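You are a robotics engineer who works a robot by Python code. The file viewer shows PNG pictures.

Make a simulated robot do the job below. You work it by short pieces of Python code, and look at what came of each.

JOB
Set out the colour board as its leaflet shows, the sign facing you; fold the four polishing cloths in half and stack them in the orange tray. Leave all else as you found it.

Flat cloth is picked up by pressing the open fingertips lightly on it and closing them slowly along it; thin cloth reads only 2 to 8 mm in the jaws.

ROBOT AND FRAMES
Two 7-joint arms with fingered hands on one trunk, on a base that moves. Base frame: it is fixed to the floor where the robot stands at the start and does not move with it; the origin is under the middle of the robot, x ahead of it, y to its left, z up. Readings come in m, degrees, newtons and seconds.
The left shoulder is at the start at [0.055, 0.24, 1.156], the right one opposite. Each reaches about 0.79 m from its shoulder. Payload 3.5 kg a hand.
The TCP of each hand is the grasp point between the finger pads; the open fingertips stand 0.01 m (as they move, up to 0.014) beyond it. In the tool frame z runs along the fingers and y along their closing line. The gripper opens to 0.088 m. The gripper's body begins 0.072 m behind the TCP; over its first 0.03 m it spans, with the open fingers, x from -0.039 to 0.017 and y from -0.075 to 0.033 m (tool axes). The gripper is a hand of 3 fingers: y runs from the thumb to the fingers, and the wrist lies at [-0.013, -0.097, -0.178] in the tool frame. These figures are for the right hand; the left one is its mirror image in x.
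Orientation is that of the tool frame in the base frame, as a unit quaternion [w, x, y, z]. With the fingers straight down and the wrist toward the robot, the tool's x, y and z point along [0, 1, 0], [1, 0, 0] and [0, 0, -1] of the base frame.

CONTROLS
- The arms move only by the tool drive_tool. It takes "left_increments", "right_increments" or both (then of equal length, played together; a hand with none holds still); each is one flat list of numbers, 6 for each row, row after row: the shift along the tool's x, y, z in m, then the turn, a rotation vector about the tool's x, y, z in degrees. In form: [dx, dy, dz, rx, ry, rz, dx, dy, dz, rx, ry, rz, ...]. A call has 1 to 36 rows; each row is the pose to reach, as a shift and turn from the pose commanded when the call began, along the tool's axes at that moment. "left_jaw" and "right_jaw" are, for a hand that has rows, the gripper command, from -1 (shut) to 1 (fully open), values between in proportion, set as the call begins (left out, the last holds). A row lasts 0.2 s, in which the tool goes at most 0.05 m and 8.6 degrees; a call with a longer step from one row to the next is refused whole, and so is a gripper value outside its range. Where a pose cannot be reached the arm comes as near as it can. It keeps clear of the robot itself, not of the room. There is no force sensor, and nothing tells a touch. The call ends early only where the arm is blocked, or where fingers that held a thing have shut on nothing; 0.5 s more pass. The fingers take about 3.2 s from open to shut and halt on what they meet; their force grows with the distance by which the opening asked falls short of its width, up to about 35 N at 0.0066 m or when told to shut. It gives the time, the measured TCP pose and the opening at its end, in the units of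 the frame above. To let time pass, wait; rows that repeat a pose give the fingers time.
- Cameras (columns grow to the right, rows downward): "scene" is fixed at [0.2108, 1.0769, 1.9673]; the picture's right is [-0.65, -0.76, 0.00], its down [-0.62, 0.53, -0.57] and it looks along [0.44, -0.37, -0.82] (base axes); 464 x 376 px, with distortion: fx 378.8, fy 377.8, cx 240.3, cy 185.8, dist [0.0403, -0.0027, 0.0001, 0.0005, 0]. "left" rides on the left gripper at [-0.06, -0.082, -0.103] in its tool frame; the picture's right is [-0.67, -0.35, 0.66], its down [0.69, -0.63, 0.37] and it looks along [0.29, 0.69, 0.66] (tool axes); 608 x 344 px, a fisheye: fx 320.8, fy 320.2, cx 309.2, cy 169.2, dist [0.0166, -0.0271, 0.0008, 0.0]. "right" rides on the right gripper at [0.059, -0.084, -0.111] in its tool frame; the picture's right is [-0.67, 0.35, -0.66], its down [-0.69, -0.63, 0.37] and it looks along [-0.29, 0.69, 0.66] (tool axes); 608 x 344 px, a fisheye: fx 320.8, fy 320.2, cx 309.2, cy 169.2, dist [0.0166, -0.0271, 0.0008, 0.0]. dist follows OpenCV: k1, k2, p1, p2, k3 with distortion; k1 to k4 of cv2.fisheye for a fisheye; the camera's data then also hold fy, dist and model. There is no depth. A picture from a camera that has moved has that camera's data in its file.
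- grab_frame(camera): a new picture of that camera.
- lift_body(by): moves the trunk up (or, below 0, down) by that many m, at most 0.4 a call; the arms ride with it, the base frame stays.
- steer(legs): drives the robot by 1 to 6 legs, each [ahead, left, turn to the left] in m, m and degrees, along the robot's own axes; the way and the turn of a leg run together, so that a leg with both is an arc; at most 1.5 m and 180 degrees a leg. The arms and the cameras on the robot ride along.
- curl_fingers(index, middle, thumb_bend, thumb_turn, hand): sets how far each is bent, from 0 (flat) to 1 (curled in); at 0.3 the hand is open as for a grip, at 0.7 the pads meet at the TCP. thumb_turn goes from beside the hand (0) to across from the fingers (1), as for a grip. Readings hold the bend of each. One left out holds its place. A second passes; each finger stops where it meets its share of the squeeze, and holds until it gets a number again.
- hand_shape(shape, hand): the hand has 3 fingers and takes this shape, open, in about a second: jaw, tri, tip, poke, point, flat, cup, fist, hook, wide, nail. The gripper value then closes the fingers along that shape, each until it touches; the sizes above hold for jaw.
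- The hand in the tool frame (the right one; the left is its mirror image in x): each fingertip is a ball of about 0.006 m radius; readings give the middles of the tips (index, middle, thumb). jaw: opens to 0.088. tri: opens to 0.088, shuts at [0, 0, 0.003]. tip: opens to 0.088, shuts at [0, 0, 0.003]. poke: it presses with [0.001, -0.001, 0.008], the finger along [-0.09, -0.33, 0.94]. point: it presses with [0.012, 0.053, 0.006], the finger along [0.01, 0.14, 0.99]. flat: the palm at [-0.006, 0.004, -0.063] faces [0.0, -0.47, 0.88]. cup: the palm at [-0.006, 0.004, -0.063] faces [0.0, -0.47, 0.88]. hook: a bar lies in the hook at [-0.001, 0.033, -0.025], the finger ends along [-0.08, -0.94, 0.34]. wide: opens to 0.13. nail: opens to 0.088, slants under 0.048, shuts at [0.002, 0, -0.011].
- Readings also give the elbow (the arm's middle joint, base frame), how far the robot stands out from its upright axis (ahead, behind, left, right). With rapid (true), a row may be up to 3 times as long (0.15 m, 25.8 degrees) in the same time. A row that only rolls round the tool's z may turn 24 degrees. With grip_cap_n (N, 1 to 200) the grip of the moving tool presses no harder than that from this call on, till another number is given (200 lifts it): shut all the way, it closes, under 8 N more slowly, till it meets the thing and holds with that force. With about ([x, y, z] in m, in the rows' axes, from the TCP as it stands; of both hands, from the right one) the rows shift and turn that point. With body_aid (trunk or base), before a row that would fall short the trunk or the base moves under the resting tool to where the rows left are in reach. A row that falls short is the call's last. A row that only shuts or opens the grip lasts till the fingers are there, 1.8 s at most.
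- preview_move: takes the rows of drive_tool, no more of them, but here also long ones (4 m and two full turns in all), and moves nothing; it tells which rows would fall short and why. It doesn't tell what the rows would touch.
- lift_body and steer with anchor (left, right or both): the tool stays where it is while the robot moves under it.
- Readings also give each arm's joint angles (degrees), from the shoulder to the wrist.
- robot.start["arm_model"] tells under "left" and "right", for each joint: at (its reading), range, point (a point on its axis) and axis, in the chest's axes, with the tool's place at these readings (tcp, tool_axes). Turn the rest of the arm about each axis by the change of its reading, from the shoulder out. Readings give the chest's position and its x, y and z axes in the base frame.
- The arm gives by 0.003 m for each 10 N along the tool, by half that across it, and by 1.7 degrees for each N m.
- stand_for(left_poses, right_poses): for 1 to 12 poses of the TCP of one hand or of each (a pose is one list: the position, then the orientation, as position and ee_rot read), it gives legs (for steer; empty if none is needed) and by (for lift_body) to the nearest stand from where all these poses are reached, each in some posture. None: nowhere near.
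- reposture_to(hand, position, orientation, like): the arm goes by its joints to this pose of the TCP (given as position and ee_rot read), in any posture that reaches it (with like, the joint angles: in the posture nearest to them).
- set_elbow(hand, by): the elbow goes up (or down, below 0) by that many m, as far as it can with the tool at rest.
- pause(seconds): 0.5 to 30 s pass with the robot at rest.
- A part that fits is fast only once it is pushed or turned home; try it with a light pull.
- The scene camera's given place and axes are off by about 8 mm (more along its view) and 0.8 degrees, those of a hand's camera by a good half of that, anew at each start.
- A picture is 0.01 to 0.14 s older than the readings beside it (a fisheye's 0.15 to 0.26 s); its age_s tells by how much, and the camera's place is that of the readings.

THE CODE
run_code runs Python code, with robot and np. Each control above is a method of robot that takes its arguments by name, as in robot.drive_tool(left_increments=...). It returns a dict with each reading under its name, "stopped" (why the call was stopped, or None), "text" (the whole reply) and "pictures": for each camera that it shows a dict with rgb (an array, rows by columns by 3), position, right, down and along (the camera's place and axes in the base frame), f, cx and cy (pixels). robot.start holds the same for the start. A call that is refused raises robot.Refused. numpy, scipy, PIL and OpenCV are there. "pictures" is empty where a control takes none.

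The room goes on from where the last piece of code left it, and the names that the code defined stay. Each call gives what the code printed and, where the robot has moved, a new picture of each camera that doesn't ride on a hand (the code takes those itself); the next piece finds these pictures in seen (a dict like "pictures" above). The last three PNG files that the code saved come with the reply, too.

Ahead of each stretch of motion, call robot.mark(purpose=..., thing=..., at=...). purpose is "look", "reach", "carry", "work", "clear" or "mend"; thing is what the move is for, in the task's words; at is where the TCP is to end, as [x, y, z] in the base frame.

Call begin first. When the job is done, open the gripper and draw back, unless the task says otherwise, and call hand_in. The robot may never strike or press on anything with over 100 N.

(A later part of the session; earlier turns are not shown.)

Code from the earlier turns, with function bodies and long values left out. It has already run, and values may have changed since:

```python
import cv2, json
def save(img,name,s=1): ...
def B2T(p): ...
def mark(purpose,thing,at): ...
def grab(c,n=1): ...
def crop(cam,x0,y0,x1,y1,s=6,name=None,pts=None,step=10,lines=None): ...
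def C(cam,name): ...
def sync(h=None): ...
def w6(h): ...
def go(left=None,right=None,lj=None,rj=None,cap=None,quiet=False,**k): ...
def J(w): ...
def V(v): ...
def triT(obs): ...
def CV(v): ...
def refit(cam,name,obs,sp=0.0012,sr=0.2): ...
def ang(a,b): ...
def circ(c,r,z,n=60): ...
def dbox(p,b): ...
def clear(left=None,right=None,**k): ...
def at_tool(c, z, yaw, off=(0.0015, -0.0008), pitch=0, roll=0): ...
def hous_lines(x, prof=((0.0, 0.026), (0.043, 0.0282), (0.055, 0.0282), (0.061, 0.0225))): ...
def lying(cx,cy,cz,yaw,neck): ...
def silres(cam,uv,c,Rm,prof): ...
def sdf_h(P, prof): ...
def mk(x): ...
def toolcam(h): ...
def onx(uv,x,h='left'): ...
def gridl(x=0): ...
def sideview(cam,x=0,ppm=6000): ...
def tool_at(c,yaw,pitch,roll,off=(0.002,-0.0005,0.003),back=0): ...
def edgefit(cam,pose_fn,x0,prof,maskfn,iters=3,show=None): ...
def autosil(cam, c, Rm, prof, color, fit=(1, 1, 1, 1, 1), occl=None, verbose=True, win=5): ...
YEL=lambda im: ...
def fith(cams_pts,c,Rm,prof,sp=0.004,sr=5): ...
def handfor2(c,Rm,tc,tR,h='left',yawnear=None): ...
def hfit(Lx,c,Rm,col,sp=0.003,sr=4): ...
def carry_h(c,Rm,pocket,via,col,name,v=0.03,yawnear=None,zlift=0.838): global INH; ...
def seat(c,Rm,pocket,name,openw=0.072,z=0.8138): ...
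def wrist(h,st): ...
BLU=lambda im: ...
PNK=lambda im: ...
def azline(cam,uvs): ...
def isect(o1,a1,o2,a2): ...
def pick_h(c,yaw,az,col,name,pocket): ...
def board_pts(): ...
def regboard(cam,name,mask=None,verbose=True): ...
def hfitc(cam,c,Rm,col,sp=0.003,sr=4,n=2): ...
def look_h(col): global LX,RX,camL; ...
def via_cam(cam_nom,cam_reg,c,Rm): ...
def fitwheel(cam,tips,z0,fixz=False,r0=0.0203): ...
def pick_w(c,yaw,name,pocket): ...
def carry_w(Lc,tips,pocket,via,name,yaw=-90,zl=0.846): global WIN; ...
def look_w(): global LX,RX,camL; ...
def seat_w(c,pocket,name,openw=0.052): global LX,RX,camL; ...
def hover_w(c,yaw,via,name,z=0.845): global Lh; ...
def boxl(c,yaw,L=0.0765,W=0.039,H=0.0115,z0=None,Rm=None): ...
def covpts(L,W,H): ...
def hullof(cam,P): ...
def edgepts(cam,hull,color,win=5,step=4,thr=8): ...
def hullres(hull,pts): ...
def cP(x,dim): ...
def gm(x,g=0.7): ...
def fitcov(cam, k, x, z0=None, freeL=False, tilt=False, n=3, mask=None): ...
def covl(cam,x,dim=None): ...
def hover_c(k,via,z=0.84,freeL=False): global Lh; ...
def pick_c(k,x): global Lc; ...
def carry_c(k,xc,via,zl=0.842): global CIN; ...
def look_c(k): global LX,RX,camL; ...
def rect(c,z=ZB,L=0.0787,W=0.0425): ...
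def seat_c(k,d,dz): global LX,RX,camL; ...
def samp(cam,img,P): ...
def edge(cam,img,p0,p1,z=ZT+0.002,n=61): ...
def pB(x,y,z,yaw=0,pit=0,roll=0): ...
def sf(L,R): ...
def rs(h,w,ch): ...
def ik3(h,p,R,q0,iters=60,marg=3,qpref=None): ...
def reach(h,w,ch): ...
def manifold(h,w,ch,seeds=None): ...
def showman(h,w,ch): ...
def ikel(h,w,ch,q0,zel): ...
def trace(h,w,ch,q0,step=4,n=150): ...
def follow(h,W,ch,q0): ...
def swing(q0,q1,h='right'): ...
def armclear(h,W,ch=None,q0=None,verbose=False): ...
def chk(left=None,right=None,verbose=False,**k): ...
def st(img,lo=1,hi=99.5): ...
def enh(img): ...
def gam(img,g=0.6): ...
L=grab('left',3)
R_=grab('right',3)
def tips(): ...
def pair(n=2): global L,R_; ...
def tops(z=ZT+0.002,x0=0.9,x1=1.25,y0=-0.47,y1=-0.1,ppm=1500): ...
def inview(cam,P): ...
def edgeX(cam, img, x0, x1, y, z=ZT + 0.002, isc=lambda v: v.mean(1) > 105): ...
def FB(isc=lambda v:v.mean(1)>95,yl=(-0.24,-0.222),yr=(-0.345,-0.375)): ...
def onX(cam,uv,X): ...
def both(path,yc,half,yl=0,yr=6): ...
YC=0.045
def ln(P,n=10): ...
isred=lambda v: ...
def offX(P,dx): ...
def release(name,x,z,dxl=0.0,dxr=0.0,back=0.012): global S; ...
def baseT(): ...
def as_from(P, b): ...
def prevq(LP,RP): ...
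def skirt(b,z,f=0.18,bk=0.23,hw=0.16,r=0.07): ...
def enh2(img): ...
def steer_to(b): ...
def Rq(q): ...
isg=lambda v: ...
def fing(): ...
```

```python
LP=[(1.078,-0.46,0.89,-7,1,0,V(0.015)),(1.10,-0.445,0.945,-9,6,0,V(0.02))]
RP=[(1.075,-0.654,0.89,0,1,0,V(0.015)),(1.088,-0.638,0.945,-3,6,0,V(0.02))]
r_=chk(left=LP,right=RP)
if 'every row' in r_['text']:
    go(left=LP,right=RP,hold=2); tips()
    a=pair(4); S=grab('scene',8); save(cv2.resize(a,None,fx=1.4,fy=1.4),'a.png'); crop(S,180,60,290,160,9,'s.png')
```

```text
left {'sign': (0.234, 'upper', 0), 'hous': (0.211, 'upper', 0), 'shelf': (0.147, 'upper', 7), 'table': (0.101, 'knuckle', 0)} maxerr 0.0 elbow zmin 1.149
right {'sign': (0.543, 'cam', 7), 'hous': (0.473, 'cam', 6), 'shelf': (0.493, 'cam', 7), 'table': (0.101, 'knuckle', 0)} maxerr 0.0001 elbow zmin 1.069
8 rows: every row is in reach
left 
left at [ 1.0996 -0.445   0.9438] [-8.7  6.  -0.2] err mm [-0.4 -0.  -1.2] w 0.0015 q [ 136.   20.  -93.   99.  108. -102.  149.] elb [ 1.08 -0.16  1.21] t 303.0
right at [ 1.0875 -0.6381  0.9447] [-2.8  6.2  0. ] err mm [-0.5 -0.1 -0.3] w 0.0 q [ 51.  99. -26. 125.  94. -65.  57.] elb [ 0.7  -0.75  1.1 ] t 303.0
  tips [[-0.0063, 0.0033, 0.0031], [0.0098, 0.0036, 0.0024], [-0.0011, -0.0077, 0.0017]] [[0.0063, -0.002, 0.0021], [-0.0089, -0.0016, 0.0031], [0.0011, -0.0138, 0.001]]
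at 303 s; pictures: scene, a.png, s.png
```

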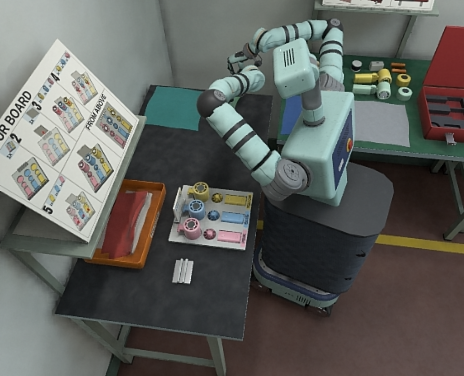

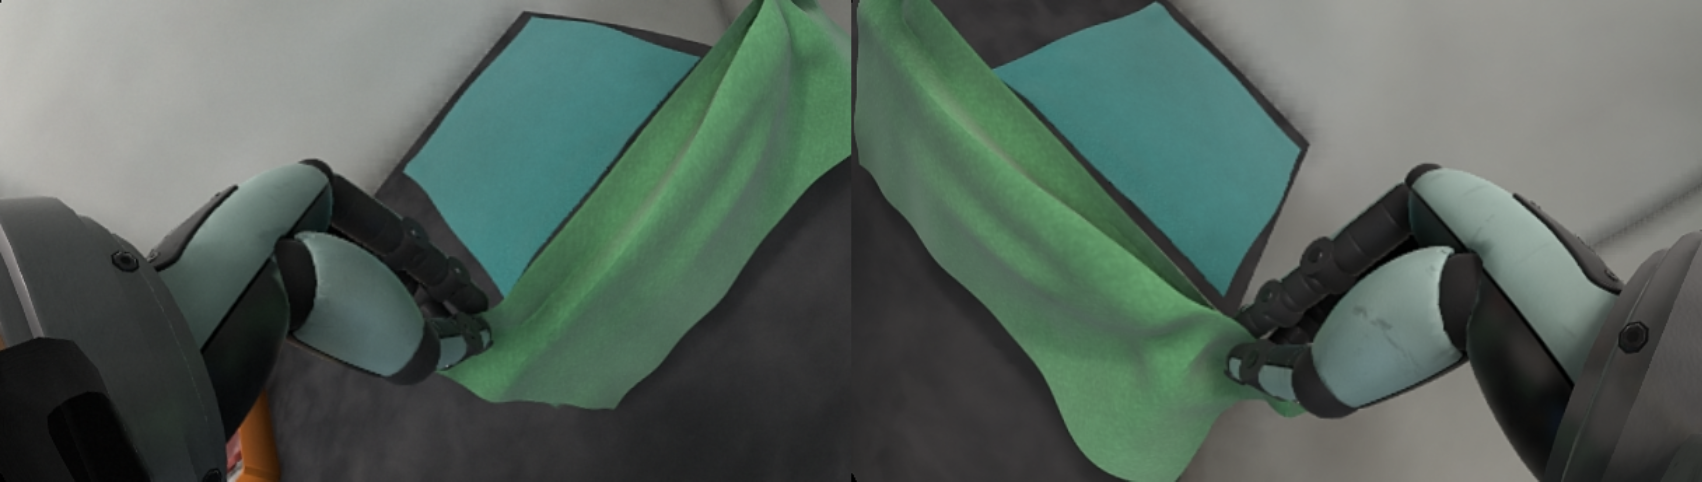

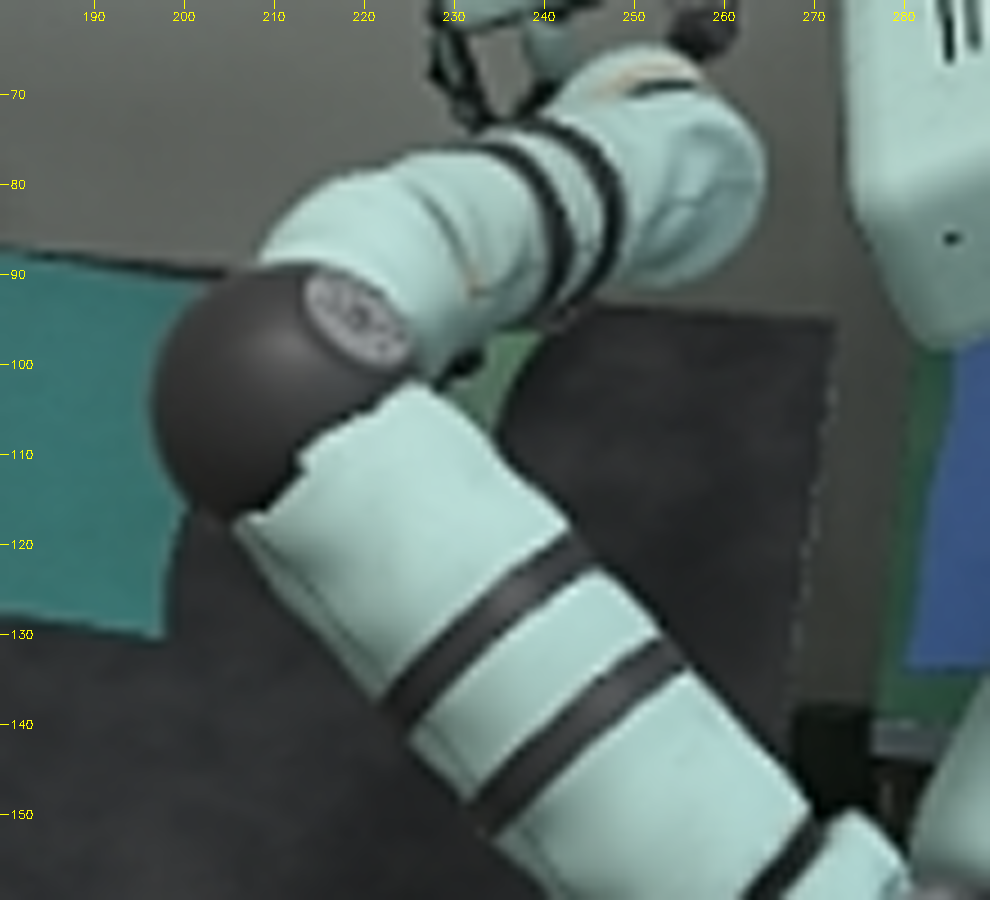

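```python
half=0.097
mark('carry','green polishing cloth',(1.34,YC+half,0.842))
go(left=[(1.16,-0.42,0.972,-14,14,0)],right=[(1.115,-0.608,0.972,-9,14,0)],v=0.03,quiet=True)
steer_to((0.70,-0.18,0.0))
LP,RP=both([(1.30,-0.34,0.978,24)],YC,half,-2,6)
path=[(1.38,-0.09,0.978,33),(1.405,0,0.968,35),(1.435,0,0.935,35,V(0.02))]
L3,R3=both(path,YC,half,-2,8)
r_=chk(left=LP+L3,right=RP+R3,v=0.035)
if 'every row' in r_['text']:
    go(left=LP,right=RP,v=0.03,hold=2); tips()
    a=pair(4); S=grab('scene',8); save(cv2.resize(a,None,fx=1.4,fy=1.4),'a.png'); crop(S,120,80,240,200,8,'s.png')
```

```text
None
t 306.0 base T [ 0.6967 -0.1828] 0.1 chest [ 0.7524 -0.1821  1.053 ] pitch 15.3 [-0.138, 0.317] [0.56, 0.26, 0.29, 0.59]
left [ 1.2209 -0.2553  0.9709] ypr [ 2.7 14.1  0.1] w 0.0015 elbow [1.0792 0.0282 1.207 ] [131.9, 29.9, -92.5, 104.7, 95.5, -100.9, 141.5]
right [ 1.2309 -0.4491  0.9715] ypr [ 7.9 14.2 -0. ] w 0.0 elbow [ 0.9129 -0.6981  1.08  ] [59.2, 91.2, -27.5, 129.7, 83.4, -76.4, 77.0]
left {'sign': (0.097, 'cam', 11), 'hous': (0.128, 'cam', 16), 'shelf': (0.044, 'flange', 8), 'table': (0.15, 'cam', 16)} maxerr 0.0001 elbow zmin 1.113
right {'sign': (0.085, 'fore', 16), 'hous': (0.105, 'fore', 16), 'shelf': (0.045, 'fore', 12), 'table': (0.134, 'upper', 7)} maxerr 0.0001 elbow zmin 0.992
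17 rows: every row is in reach
left 
left at [ 1.3005 -0.1971  0.9775] [-2.2 24.   0.3] err mm [ 0.5  0.9 -0.5] w 0.0015 q [124.  41. -93. 106.  73. -92. 129.] elb [1.09 0.1  1.18] t 307.6
right at [ 1.3002 -0.3913  0.9778] [ 6.2 23.8 -0. ] err mm [ 0.2  0.7 -0.2] w 0.0 q [ 68.  71. -35. 122.  66. -86.  84.] elb [ 0.99 -0.66  1.02] t 307.6
  tips [[-0.0063, 0.0033, 0.0031], [0.0098, 0.0036, 0.0024], [-0.0011, -0.0077, 0.0017]] [[0.0063, -0.002, 0.0021], [-0.0089, -0.0016, 0.0031], [0.0011, -0.0138, 0.001]]
at 308 s; pictures: scene, a.png, s.png
```

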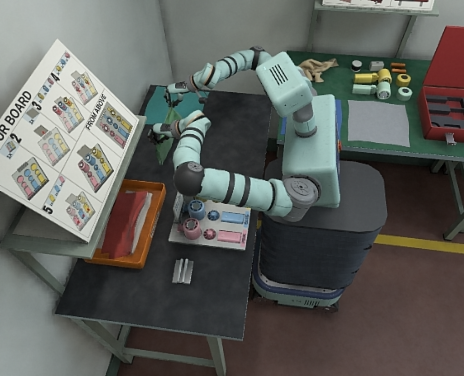

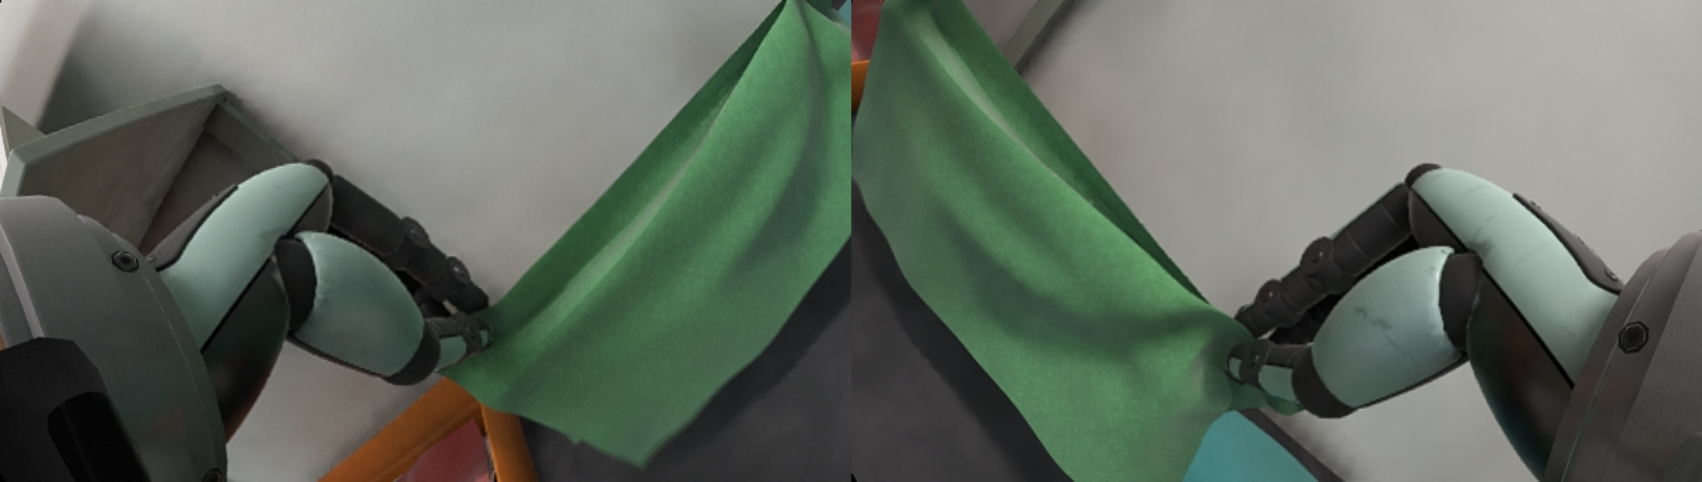

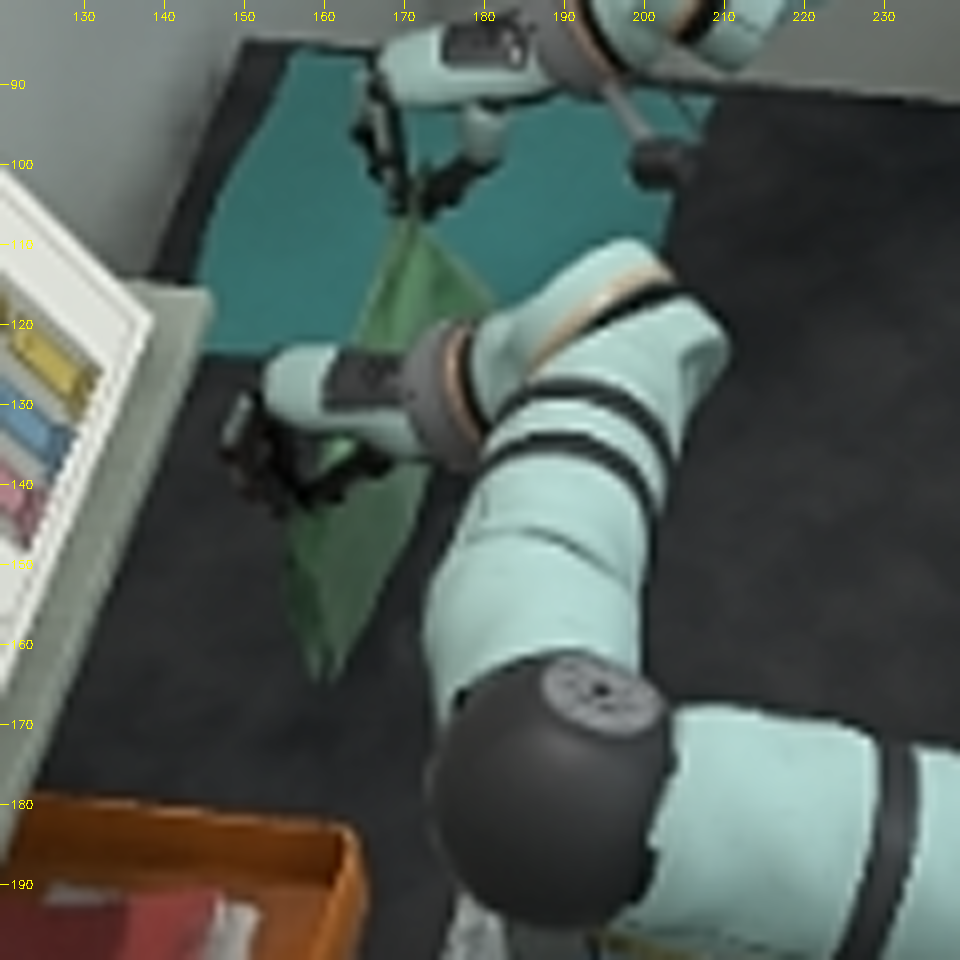

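```python
cl,cr,cs=C(L,'left'),C(R_,'right'),C(S,'scene')
print(triT([(cl,(459,332)),(cs,(161,164))]))
for X in(1.29,1.275,1.26):
    print(X,[onX(cl,uv,X)[1:].round(3).tolist() for uv in[(459,332),(510,283),(550,245),(600,183)]],[onX(cr,uv,X)[1:].round(3).tolist() for uv in[(5,135),(40,200),(100,262),(155,340)]])
save(gam(np.hstack([crop(L,330,220,530,344,4),crop(R_,130,220,330,344,4)]),0.7),'h.png')
```

```text
(array([ 1.2971, -0.1925,  0.8448]), [[-4.5, -9.7], [2.0, 1.1]])
1.29 [[-0.191, 0.841], [-0.242, 0.848], [-0.28, 0.847], [-0.338, 0.848]] [[-0.216, 0.859], [-0.271, 0.852], [-0.331, 0.861], [-0.396, 0.834]]
1.275 [[-0.198, 0.866], [-0.243, 0.873], [-0.277, 0.872], [-0.328, 0.873]] [[-0.232, 0.883], [-0.28, 0.876], [-0.333, 0.885], [-0.389, 0.861]]
1.26 [[-0.205, 0.892], [-0.244, 0.898], [-0.273, 0.897], [-0.317, 0.898]] [[-0.248, 0.907], [-0.289, 0.901], [-0.334, 0.908], [-0.383, 0.888]]
at 308 s; pictures: h.png
```

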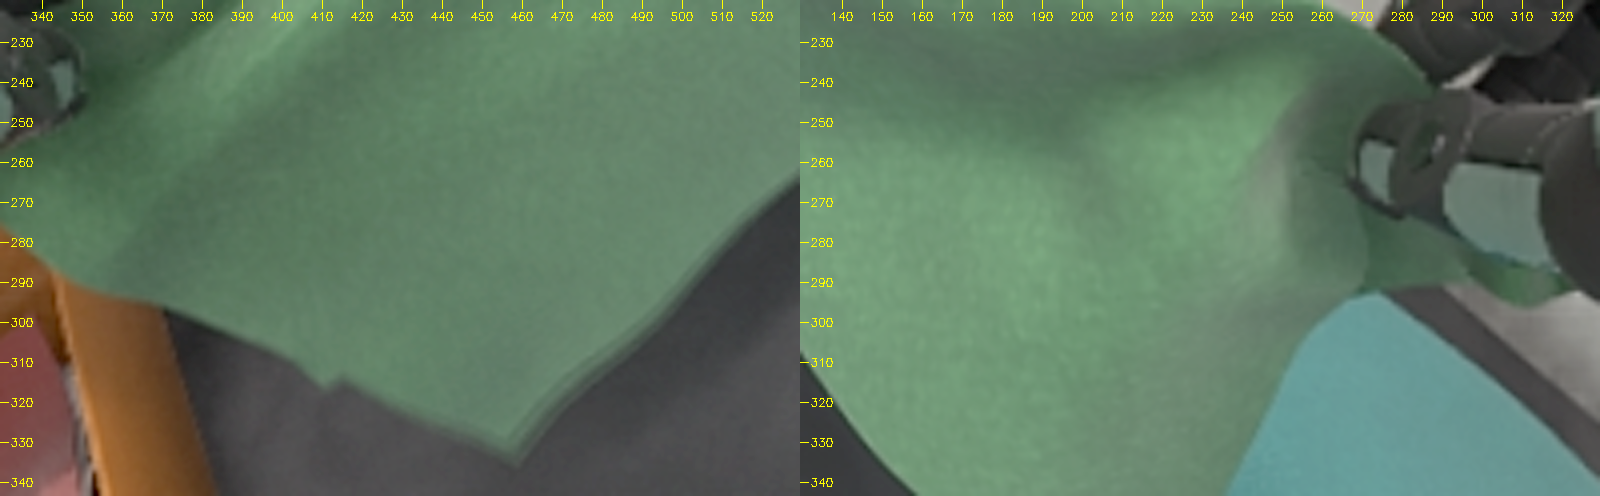

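```python
half=0.098
path=[(1.38,-0.09,0.98,34),(1.41,0,0.975,37),(1.441,0,0.945,38,V(0.02)),(1.438,0,0.927,37,V(0.012)),(1.41,0,0.922,33,V(0.014)),(1.38,0,0.908,26,V(0.014)),(1.355,0,0.887,18,V(0.014)),(1.338,0,0.862,10,V(0.014)),(1.33,0,0.846,5,V(0.01))]
LP,RP=both(path,YC,half,-2,8); LP=offX(LP,0.002); RP=offX(RP,0.006)
r_=chk(left=LP,right=RP,v=0.035)
if 'every row' in r_['text']:
    go(left=LP[:5],right=RP[:5],v=0.035); tips(); a=pair(2); save(gam(a,0.7),'a.png')
```

```text
left {'sign': (0.049, 'cam', 25), 'hous': (0.063, 'cam', 25), 'shelf': (0.044, 'flange', 5), 'table': (0.095, 'knuckle', 25)} maxerr 0.0002 elbow zmin 1.104
right {'sign': (0.028, 'cam', 25), 'hous': (0.062, 'cam', 25), 'shelf': (0.04, 'fore', 9), 'table': (0.095, 'knuckle', 25)} maxerr 0.0001 elbow zmin 0.974
26 rows: every row is in reach
left 
left at [1.4126 0.1434 0.9213] [-1.8 33.1 -0.4] err mm [ 0.6  0.4 -0.7] w 0.0015 q [101.  80. -98.  97.  24. -35. 107.] elb [0.99 0.29 1.12] t 314.3
right at [ 1.4164 -0.0518  0.9209] [ 8.2 32.7 -0.3] err mm [ 0.4  1.2 -1.1] w 0.0 q [ 94.  10. -59.  61.  28. -75.  92.] elb [ 1.1  -0.34  1.  ] t 314.3
  tips [[-0.0057, 0.0037, 0.0024], [0.0098, 0.0036, 0.0024], [0.0002, -0.0072, 0.0018]] [[0.0063, -0.002, 0.0021], [-0.0089, -0.0016, 0.0031], [0.0011, -0.0138, 0.001]]
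at 314 s; pictures: scene, a.png
```

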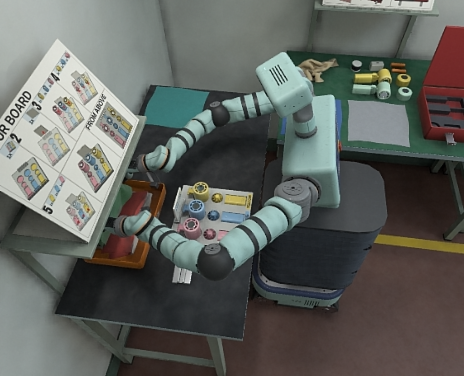

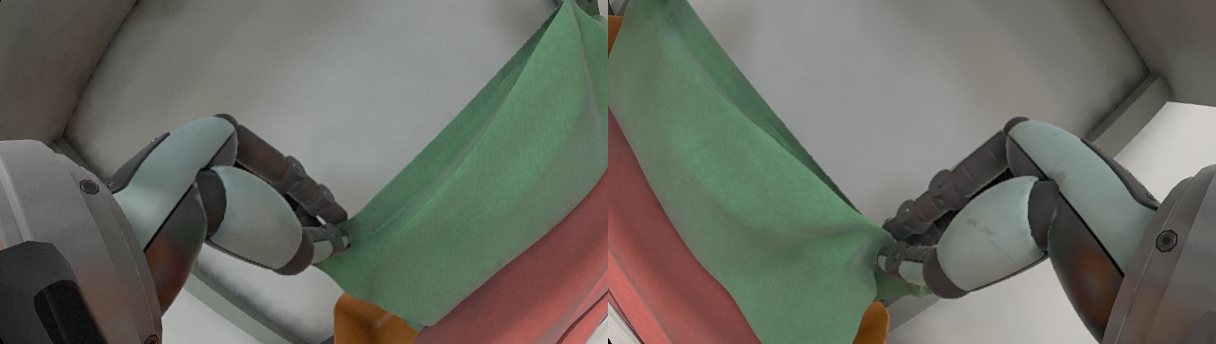

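```python
pair(4); S=grab('scene',8); tops(z=0.82,x0=1.28,x1=1.52,y0=-0.14,y1=0.24); save(gam(crop(S,95,165,175,250,11),0.7),'s.png')
```

```text
at 315 s; pictures: t.png, s.png
```

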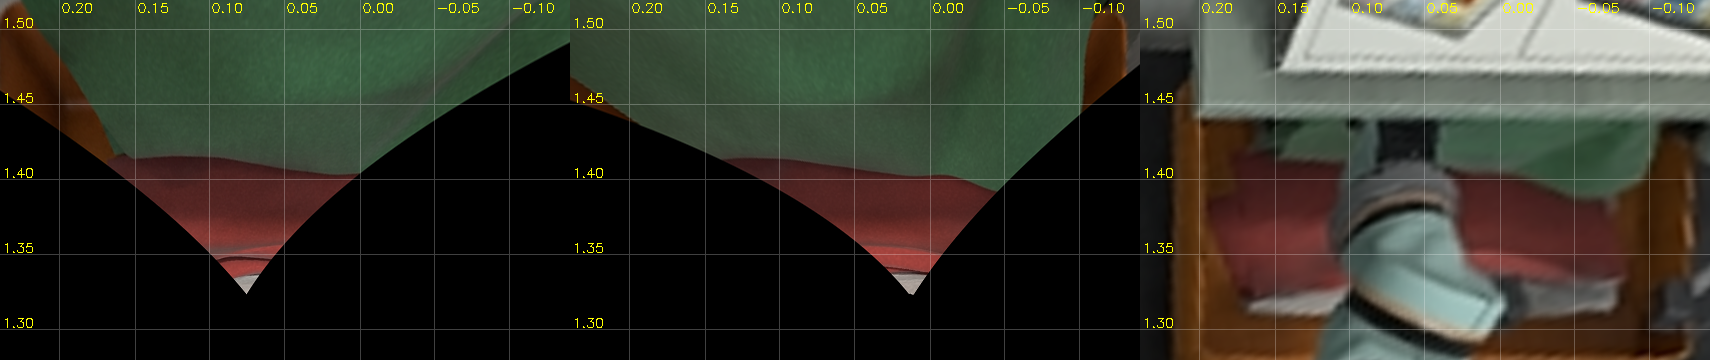

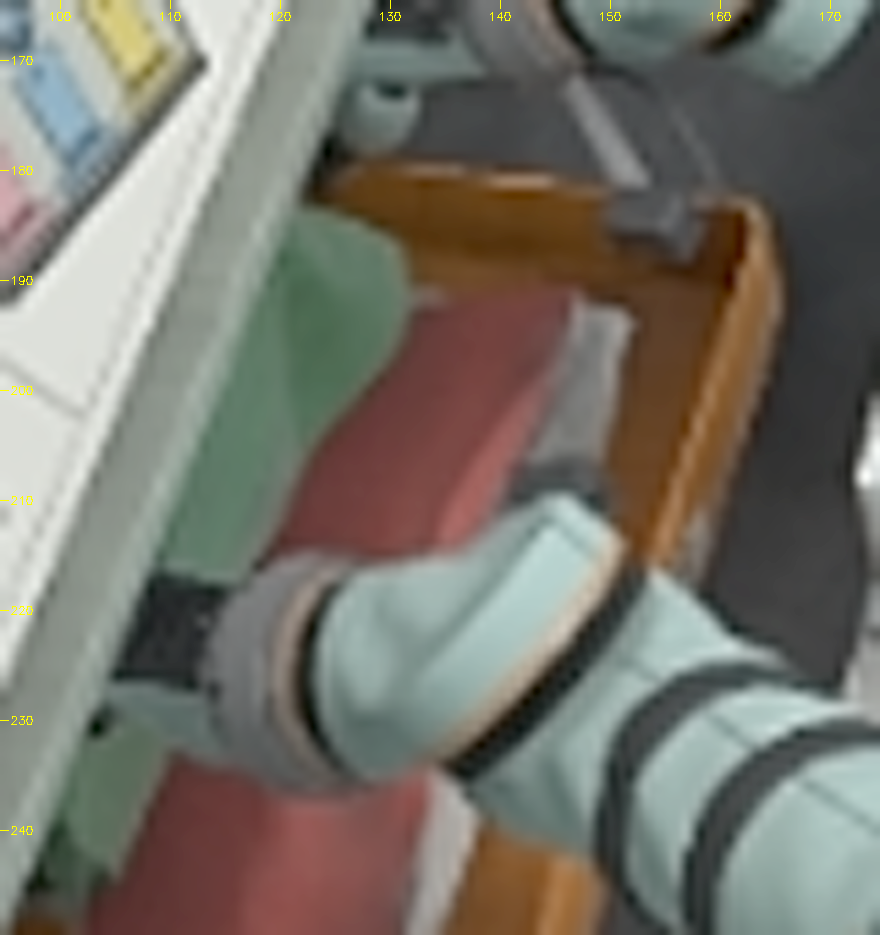

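```python
path=[(1.38,0,0.913,26,V(0.014)),(1.35,0,0.898,18,V(0.014)),(1.327,0,0.876,10,V(0.014)),(1.315,0,0.856,5,V(0.012)),(1.312,0,0.846,3,V(0.008))]
LP,RP=both(path,YC,half,-2,8); LP=offX(LP,0.002); RP=offX(RP,0.005)
r_=chk(left=LP,right=RP)
if 'every row' in r_['text']:
    go(left=LP,right=RP,hold=1); tips()
    a=pair(3); S=grab('scene',4); save(gam(a,0.7),'a.png'); tops(z=0.824,x0=1.24,x1=1.52,y0=-0.14,y1=0.24)
```

```text
left {'sign': (0.045, 'cam', 11), 'hous': (0.058, 'cam', 11), 'shelf': (0.073, 'fore', 2), 'table': (0.094, 'knuckle', 11)} maxerr 0.0001 elbow zmin 1.124
right {'sign': (0.021, 'cam', 11), 'hous': (0.057, 'cam', 11), 'shelf': (0.069, 'fore', 1), 'table': (0.094, 'knuckle', 11)} maxerr 0.0002 elbow zmin 0.965
12 rows: every row is in reach
left 
left at [1.3148 0.1439 0.845 ] [-1.8  3.3 -0.1] err mm [ 0.8  0.9 -1. ] w 0.0015 q [ 115.   82. -117.  104.   73.  -39.   74.] elb [0.98 0.29 1.15] t 317.3
right at [ 1.3169 -0.0521  0.8451] [ 8.   3.  -0.2] err mm [-0.1  0.9 -0.9] w 0.0 q [  88.    6.  -50.   68.   57. -101.   90.] elb [ 1.09 -0.34  0.96] t 317.3
  tips [[-0.0057, 0.0037, 0.0024], [0.0098, 0.0036, 0.0024], [-0.0003, -0.0077, 0.0021]] [[0.0063, -0.002, 0.0021], [-0.0089, -0.0016, 0.0031], [0.0011, -0.0138, 0.001]]
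at 317 s; pictures: scene, a.png, t.png
```

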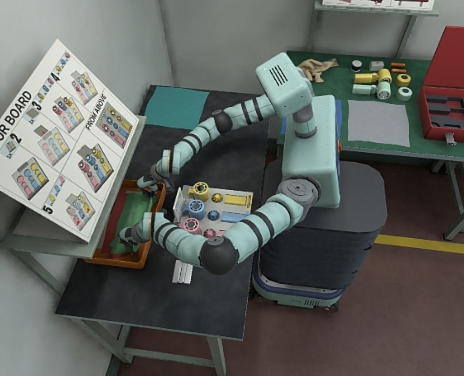

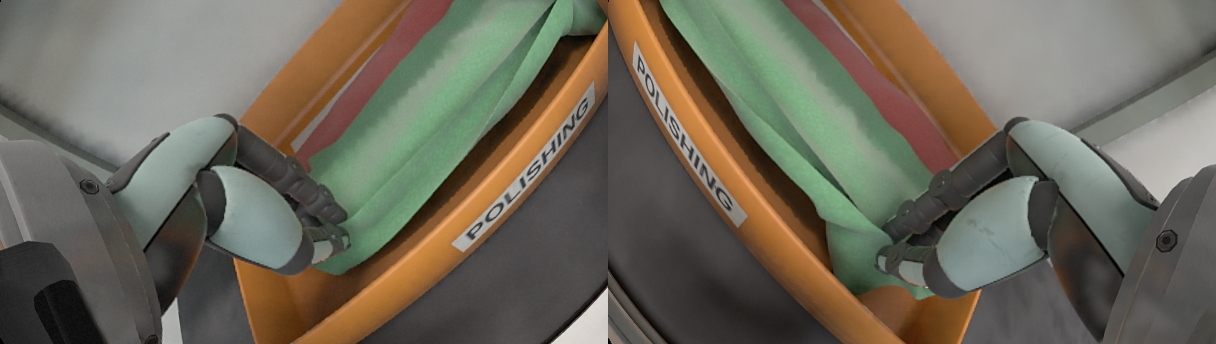

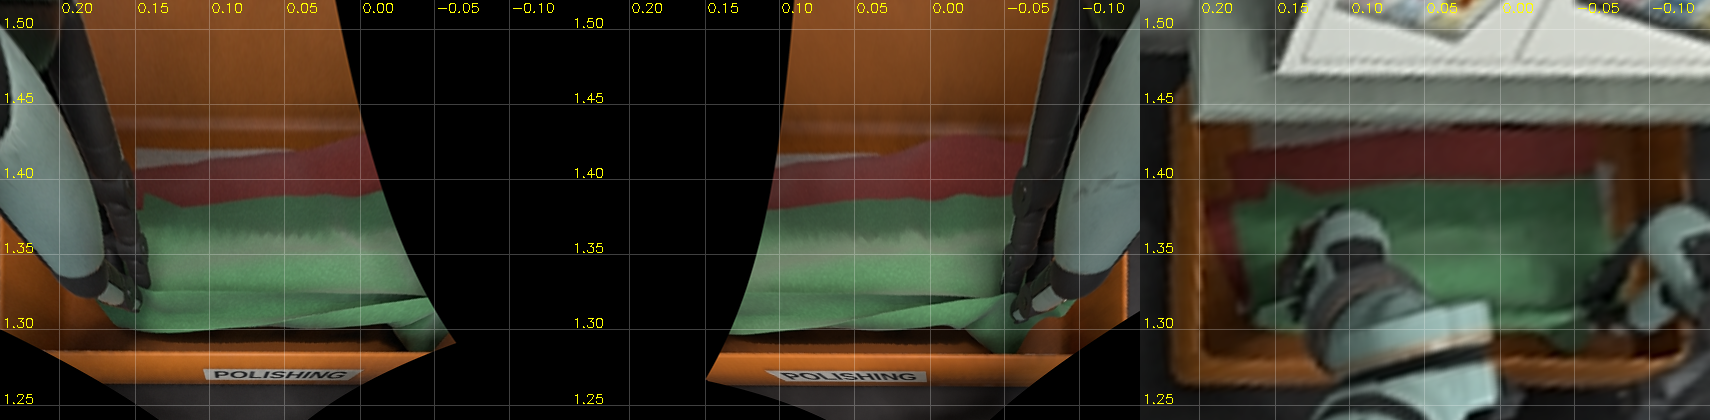

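```python
mark('clear','green polishing cloth',(1.335,YC+half,0.9))
wl,wr=w6('left'),w6('right')
go(left=[(wl[0],wl[1],0.847)],right=[(wr[0],wr[1],0.847)],lj=J(0.03),rj=J(0.03),v=0.001,hold=4,smooth=False); tips(); a=pair(1)
LP,RP=both([(1.316,0,0.87,5,V(0.012)),(1.33,0,0.90,10,V(0.02))],YC,half,-2,8)
go(left=LP,right=RP,hold=1,lj=J(0.04),rj=J(0.04))
b=pair(4); S=grab('scene',4); save(gam(np.vstack([a,b]),0.7),'a.png'); tops(z=0.822,x0=1.24,x1=1.52,y0=-0.14,y1=0.24)
```

```text
left at [1.3146 0.1444 0.8465] [-1.7  2.8 -0.2] err mm [ 0.6  1.4 -0.5] w 0.0298 q [ 115.   82. -117.  103.   74.  -39.   73.] elb [0.98 0.29 1.15] t 318.5
right at [ 1.3175 -0.0531  0.8462] [ 8.1  3.1 -0.2] err mm [ 0.5 -0.1 -0.8] w 0.0298 q [  88.    6.  -50.   68.   57. -101.   90.] elb [ 1.09 -0.34  0.96] t 318.5
  tips [[-0.0054, 0.0202, 0.0037], [0.0092, 0.0205, 0.0033], [-0.0005, -0.0224, 0.0028]] [[0.005, 0.0206, 0.0036], [-0.0091, 0.0209, 0.0029], [-0.0009, -0.0219, 0.0021]]
left at [1.3306 0.1443 0.8999] [-1.8  9.9 -0.3] err mm [ 0.6  1.3 -0.1] w 0.0391 q [ 120.   86. -115.  105.   71.  -40.   75.] elb [0.97 0.29 1.16] t 320.0
right at [ 1.3302 -0.0521  0.8998] [ 8.2  9.8 -0.1] err mm [ 0.2  0.9 -0.2] w 0.0384 q [  92.    8.  -50.   71.   56. -102.   92.] elb [ 1.1  -0.34  0.99] t 320.0
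at 320 s; pictures: scene, a.png, t.png
```

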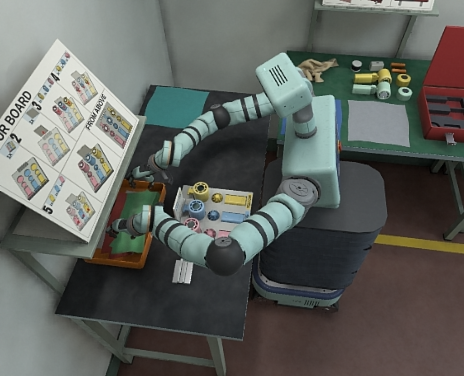

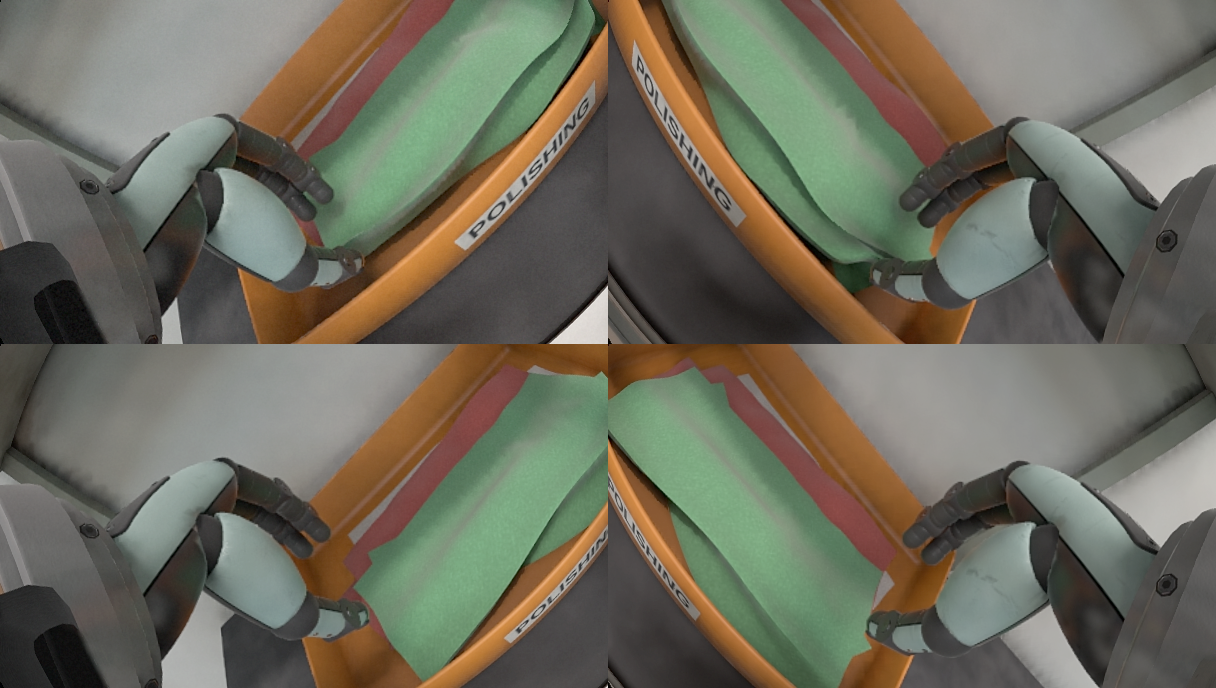

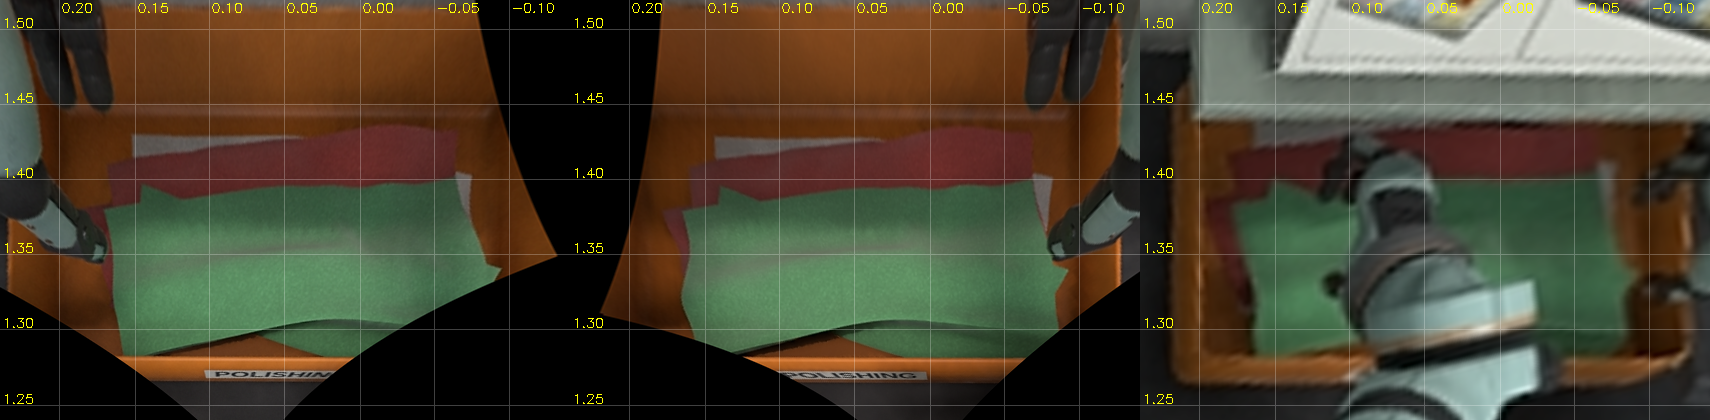

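```python
pair(8); S=grab('scene',12)
save(gam(np.hstack([crop(R_,40,150,330,344,4),np.pad(crop(L,470,0,608,194,4),((0,0),(0,0),(0,0)))]),0.65),'h.png'); save(gam(crop(S,105,172,175,232,14),0.65),'s.png')
```

```text
at 320 s; pictures: h.png, s.png
```

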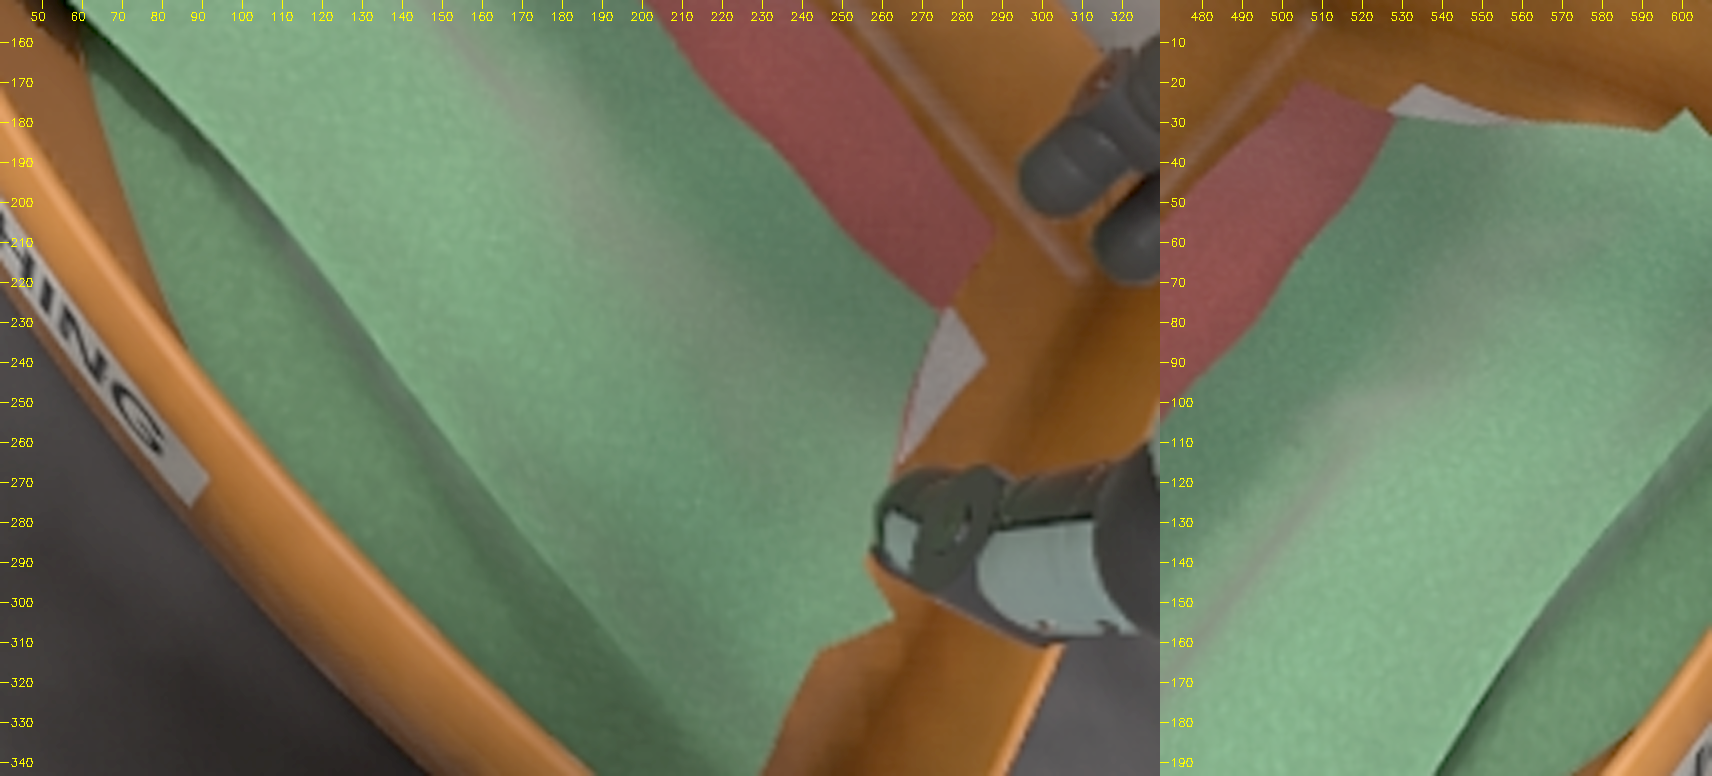

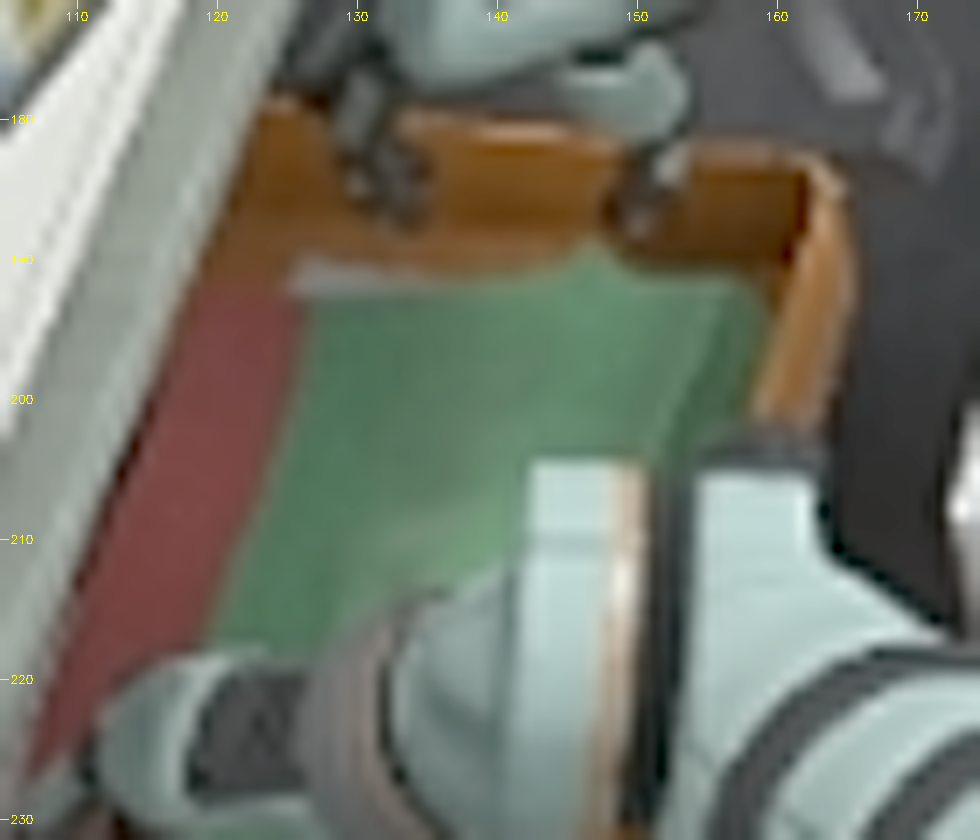

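```python
l=(1.346,-0.463); r=(1.339,-0.656)
mark('reach','teal polishing cloth',l+(0.809,))
LP=[(1.325,-0.02,0.90,0,8,0),(1.29,-0.19,0.895,4,4,0)]; RP=[(1.33,-0.215,0.90,9,8,0),(1.33,-0.385,0.895,12,4,0)]
r_=chk(left=LP,right=RP)
if 'every row' in r_['text']:
    go(left=LP,right=RP,lj=1,rj=1,v=0.04)
    steer_to((0.685,-0.203,-16.5))
    LP=[(1.33,-0.45,0.86,-9,1,0),l+(0.835,-8,0.7,0),l+(0.82,V(0.012))]
    RP=[(1.32,-0.645,0.86,-1,1,0),r+(0.835,0,0.7,0),r+(0.82,V(0.012))]
    r_=chk(left=LP+[l+(0.808,),(1.34,-0.463,0.87,-8,3,0),(1.27,-0.44,0.96,-12,12,0)],right=RP+[r+(0.808,),(1.333,-0.656,0.87,0,3,0),(1.235,-0.63,0.96,-6,12,0)])
```

```text
left {'sign': (0.064, 'cam', 1), 'hous': (0.098, 'flange', 7), 'shelf': (0.057, 'fore', 3), 'table': (0.144, 'knuckle', 9)} maxerr 0.0002 elbow zmin 1.166
right {'sign': (0.062, 'cam', 0), 'hous': (0.098, 'cam', 0), 'shelf': (0.055, 'fore', 1), 'table': (0.096, 'upper', 5)} maxerr 0.0001 elbow zmin 0.954
10 rows: every row is in reach
left 
left at [ 1.2902 -0.1897  0.8938] [ 4.   4.1 -0.1] err mm [ 0.2  0.3 -1.2] w 0.0831 q [ 128.   35. -108.   96.   90.  -74.  123.] elb [1.09 0.06 1.19] t 323.2
right at [ 1.33   -0.3843  0.8952] [11.9  3.7  0. ] err mm [0.  0.7 0.2] w 0.0822 q [ 65.  54. -30. 102.  79. -96.  64.] elb [ 1.03 -0.6   0.96] t 323.2
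None
t 324.7 base T [ 0.688 -0.199] -16.4 chest [ 0.7393 -0.2145  1.0544] pitch 15.3 [-0.139, 0.316] [0.7, 0.26, 0.31, 0.5]
left [ 1.253  -0.3729  0.8938] ypr [-12.3   4.1  -0.1] w 0.0831 elbow [ 1.1278 -0.0766  1.191 ] [128.2, 35.0, -107.7, 96.5, 89.8, -74.2, 123.3]
right [ 1.2368 -0.571   0.8948] ypr [-4.3  3.7 -0.1] w 0.0822 elbow [ 0.8859 -0.6969  0.963 ] [65.4, 53.9, -29.7, 101.7, 78.9, -95.8, 63.7]
left {'sign': (0.169, 'upper', 5), 'hous': (0.14, 'upper', 4), 'shelf': (0.094, 'fore', 0), 'table': (0.073, 'knuckle', 4)} maxerr 0.0001 elbow zmin 1.059
right {'sign': (0.454, 'cam', 0), 'hous': (0.404, 'cam', 0), 'shelf': (0.393, 'cam', 0), 'table': (0.073, 'knuckle', 4)} maxerr 0.0002 elbow zmin 0.959
12 rows: every row is in reach
left
at 325 s; pictures: scene
```

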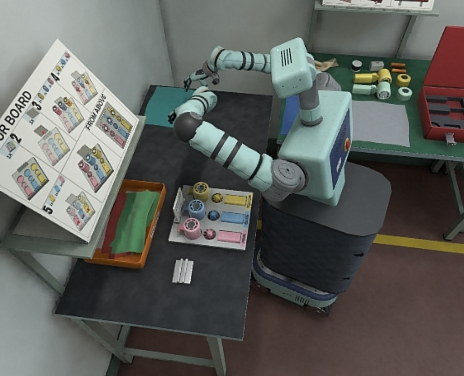

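```python
S=grab('scene',12); save(gam(crop(S,80,170,180,275,10),0.7),'s.png')
go(left=LP,right=RP,v=0.03,hold=2,cap=12); tips()
save(pair(3),'a.png'); S=grab('scene',4); tops(x0=1.17,x1=1.52,y0=-0.74,y1=-0.37)
ist=lambda v:((v[:,2]-v[:,0])>20)
_=FB(isc=ist,yl=(-0.517,-0.48),yr=(-0.583,-0.64))
```

```text
left at [ 1.3457 -0.464   0.8208] [-7.8  0.9  0.2] err mm [-0.3 -1.   0.8] w 0.0831 q [ 111.    5. -101.   34.   96.  -69.   90.] elb [ 1.1  -0.2   1.06] t 327.3
right at [ 1.3376 -0.6576  0.8206] [0.3 0.7 0.1] err mm [-1.4 -1.6  0.6] w 0.0822 q [ 75.  40. -30.  52.  76. -74.  19.] elb [ 0.95 -0.64  0.97] t 327.3
  tips [[-0.0048, 0.0497, 0.002], [0.01, 0.05, 0.0035], [0.0006, -0.0501, 0.001]] [[0.0045, 0.0477, 0.0031], [-0.0076, 0.0485, 0.0037], [0.0007, -0.0501, 0.0012]]
left front nan thumb 1.2962 F nan | fingers 1.3955 back 1.4662 B 71 | span nan
right front nan thumb 1.2875 F nan | fingers 1.3858 back 1.4591 B 73 | span nan
at 327 s; pictures: scene, s.png, a.png, t.png
```

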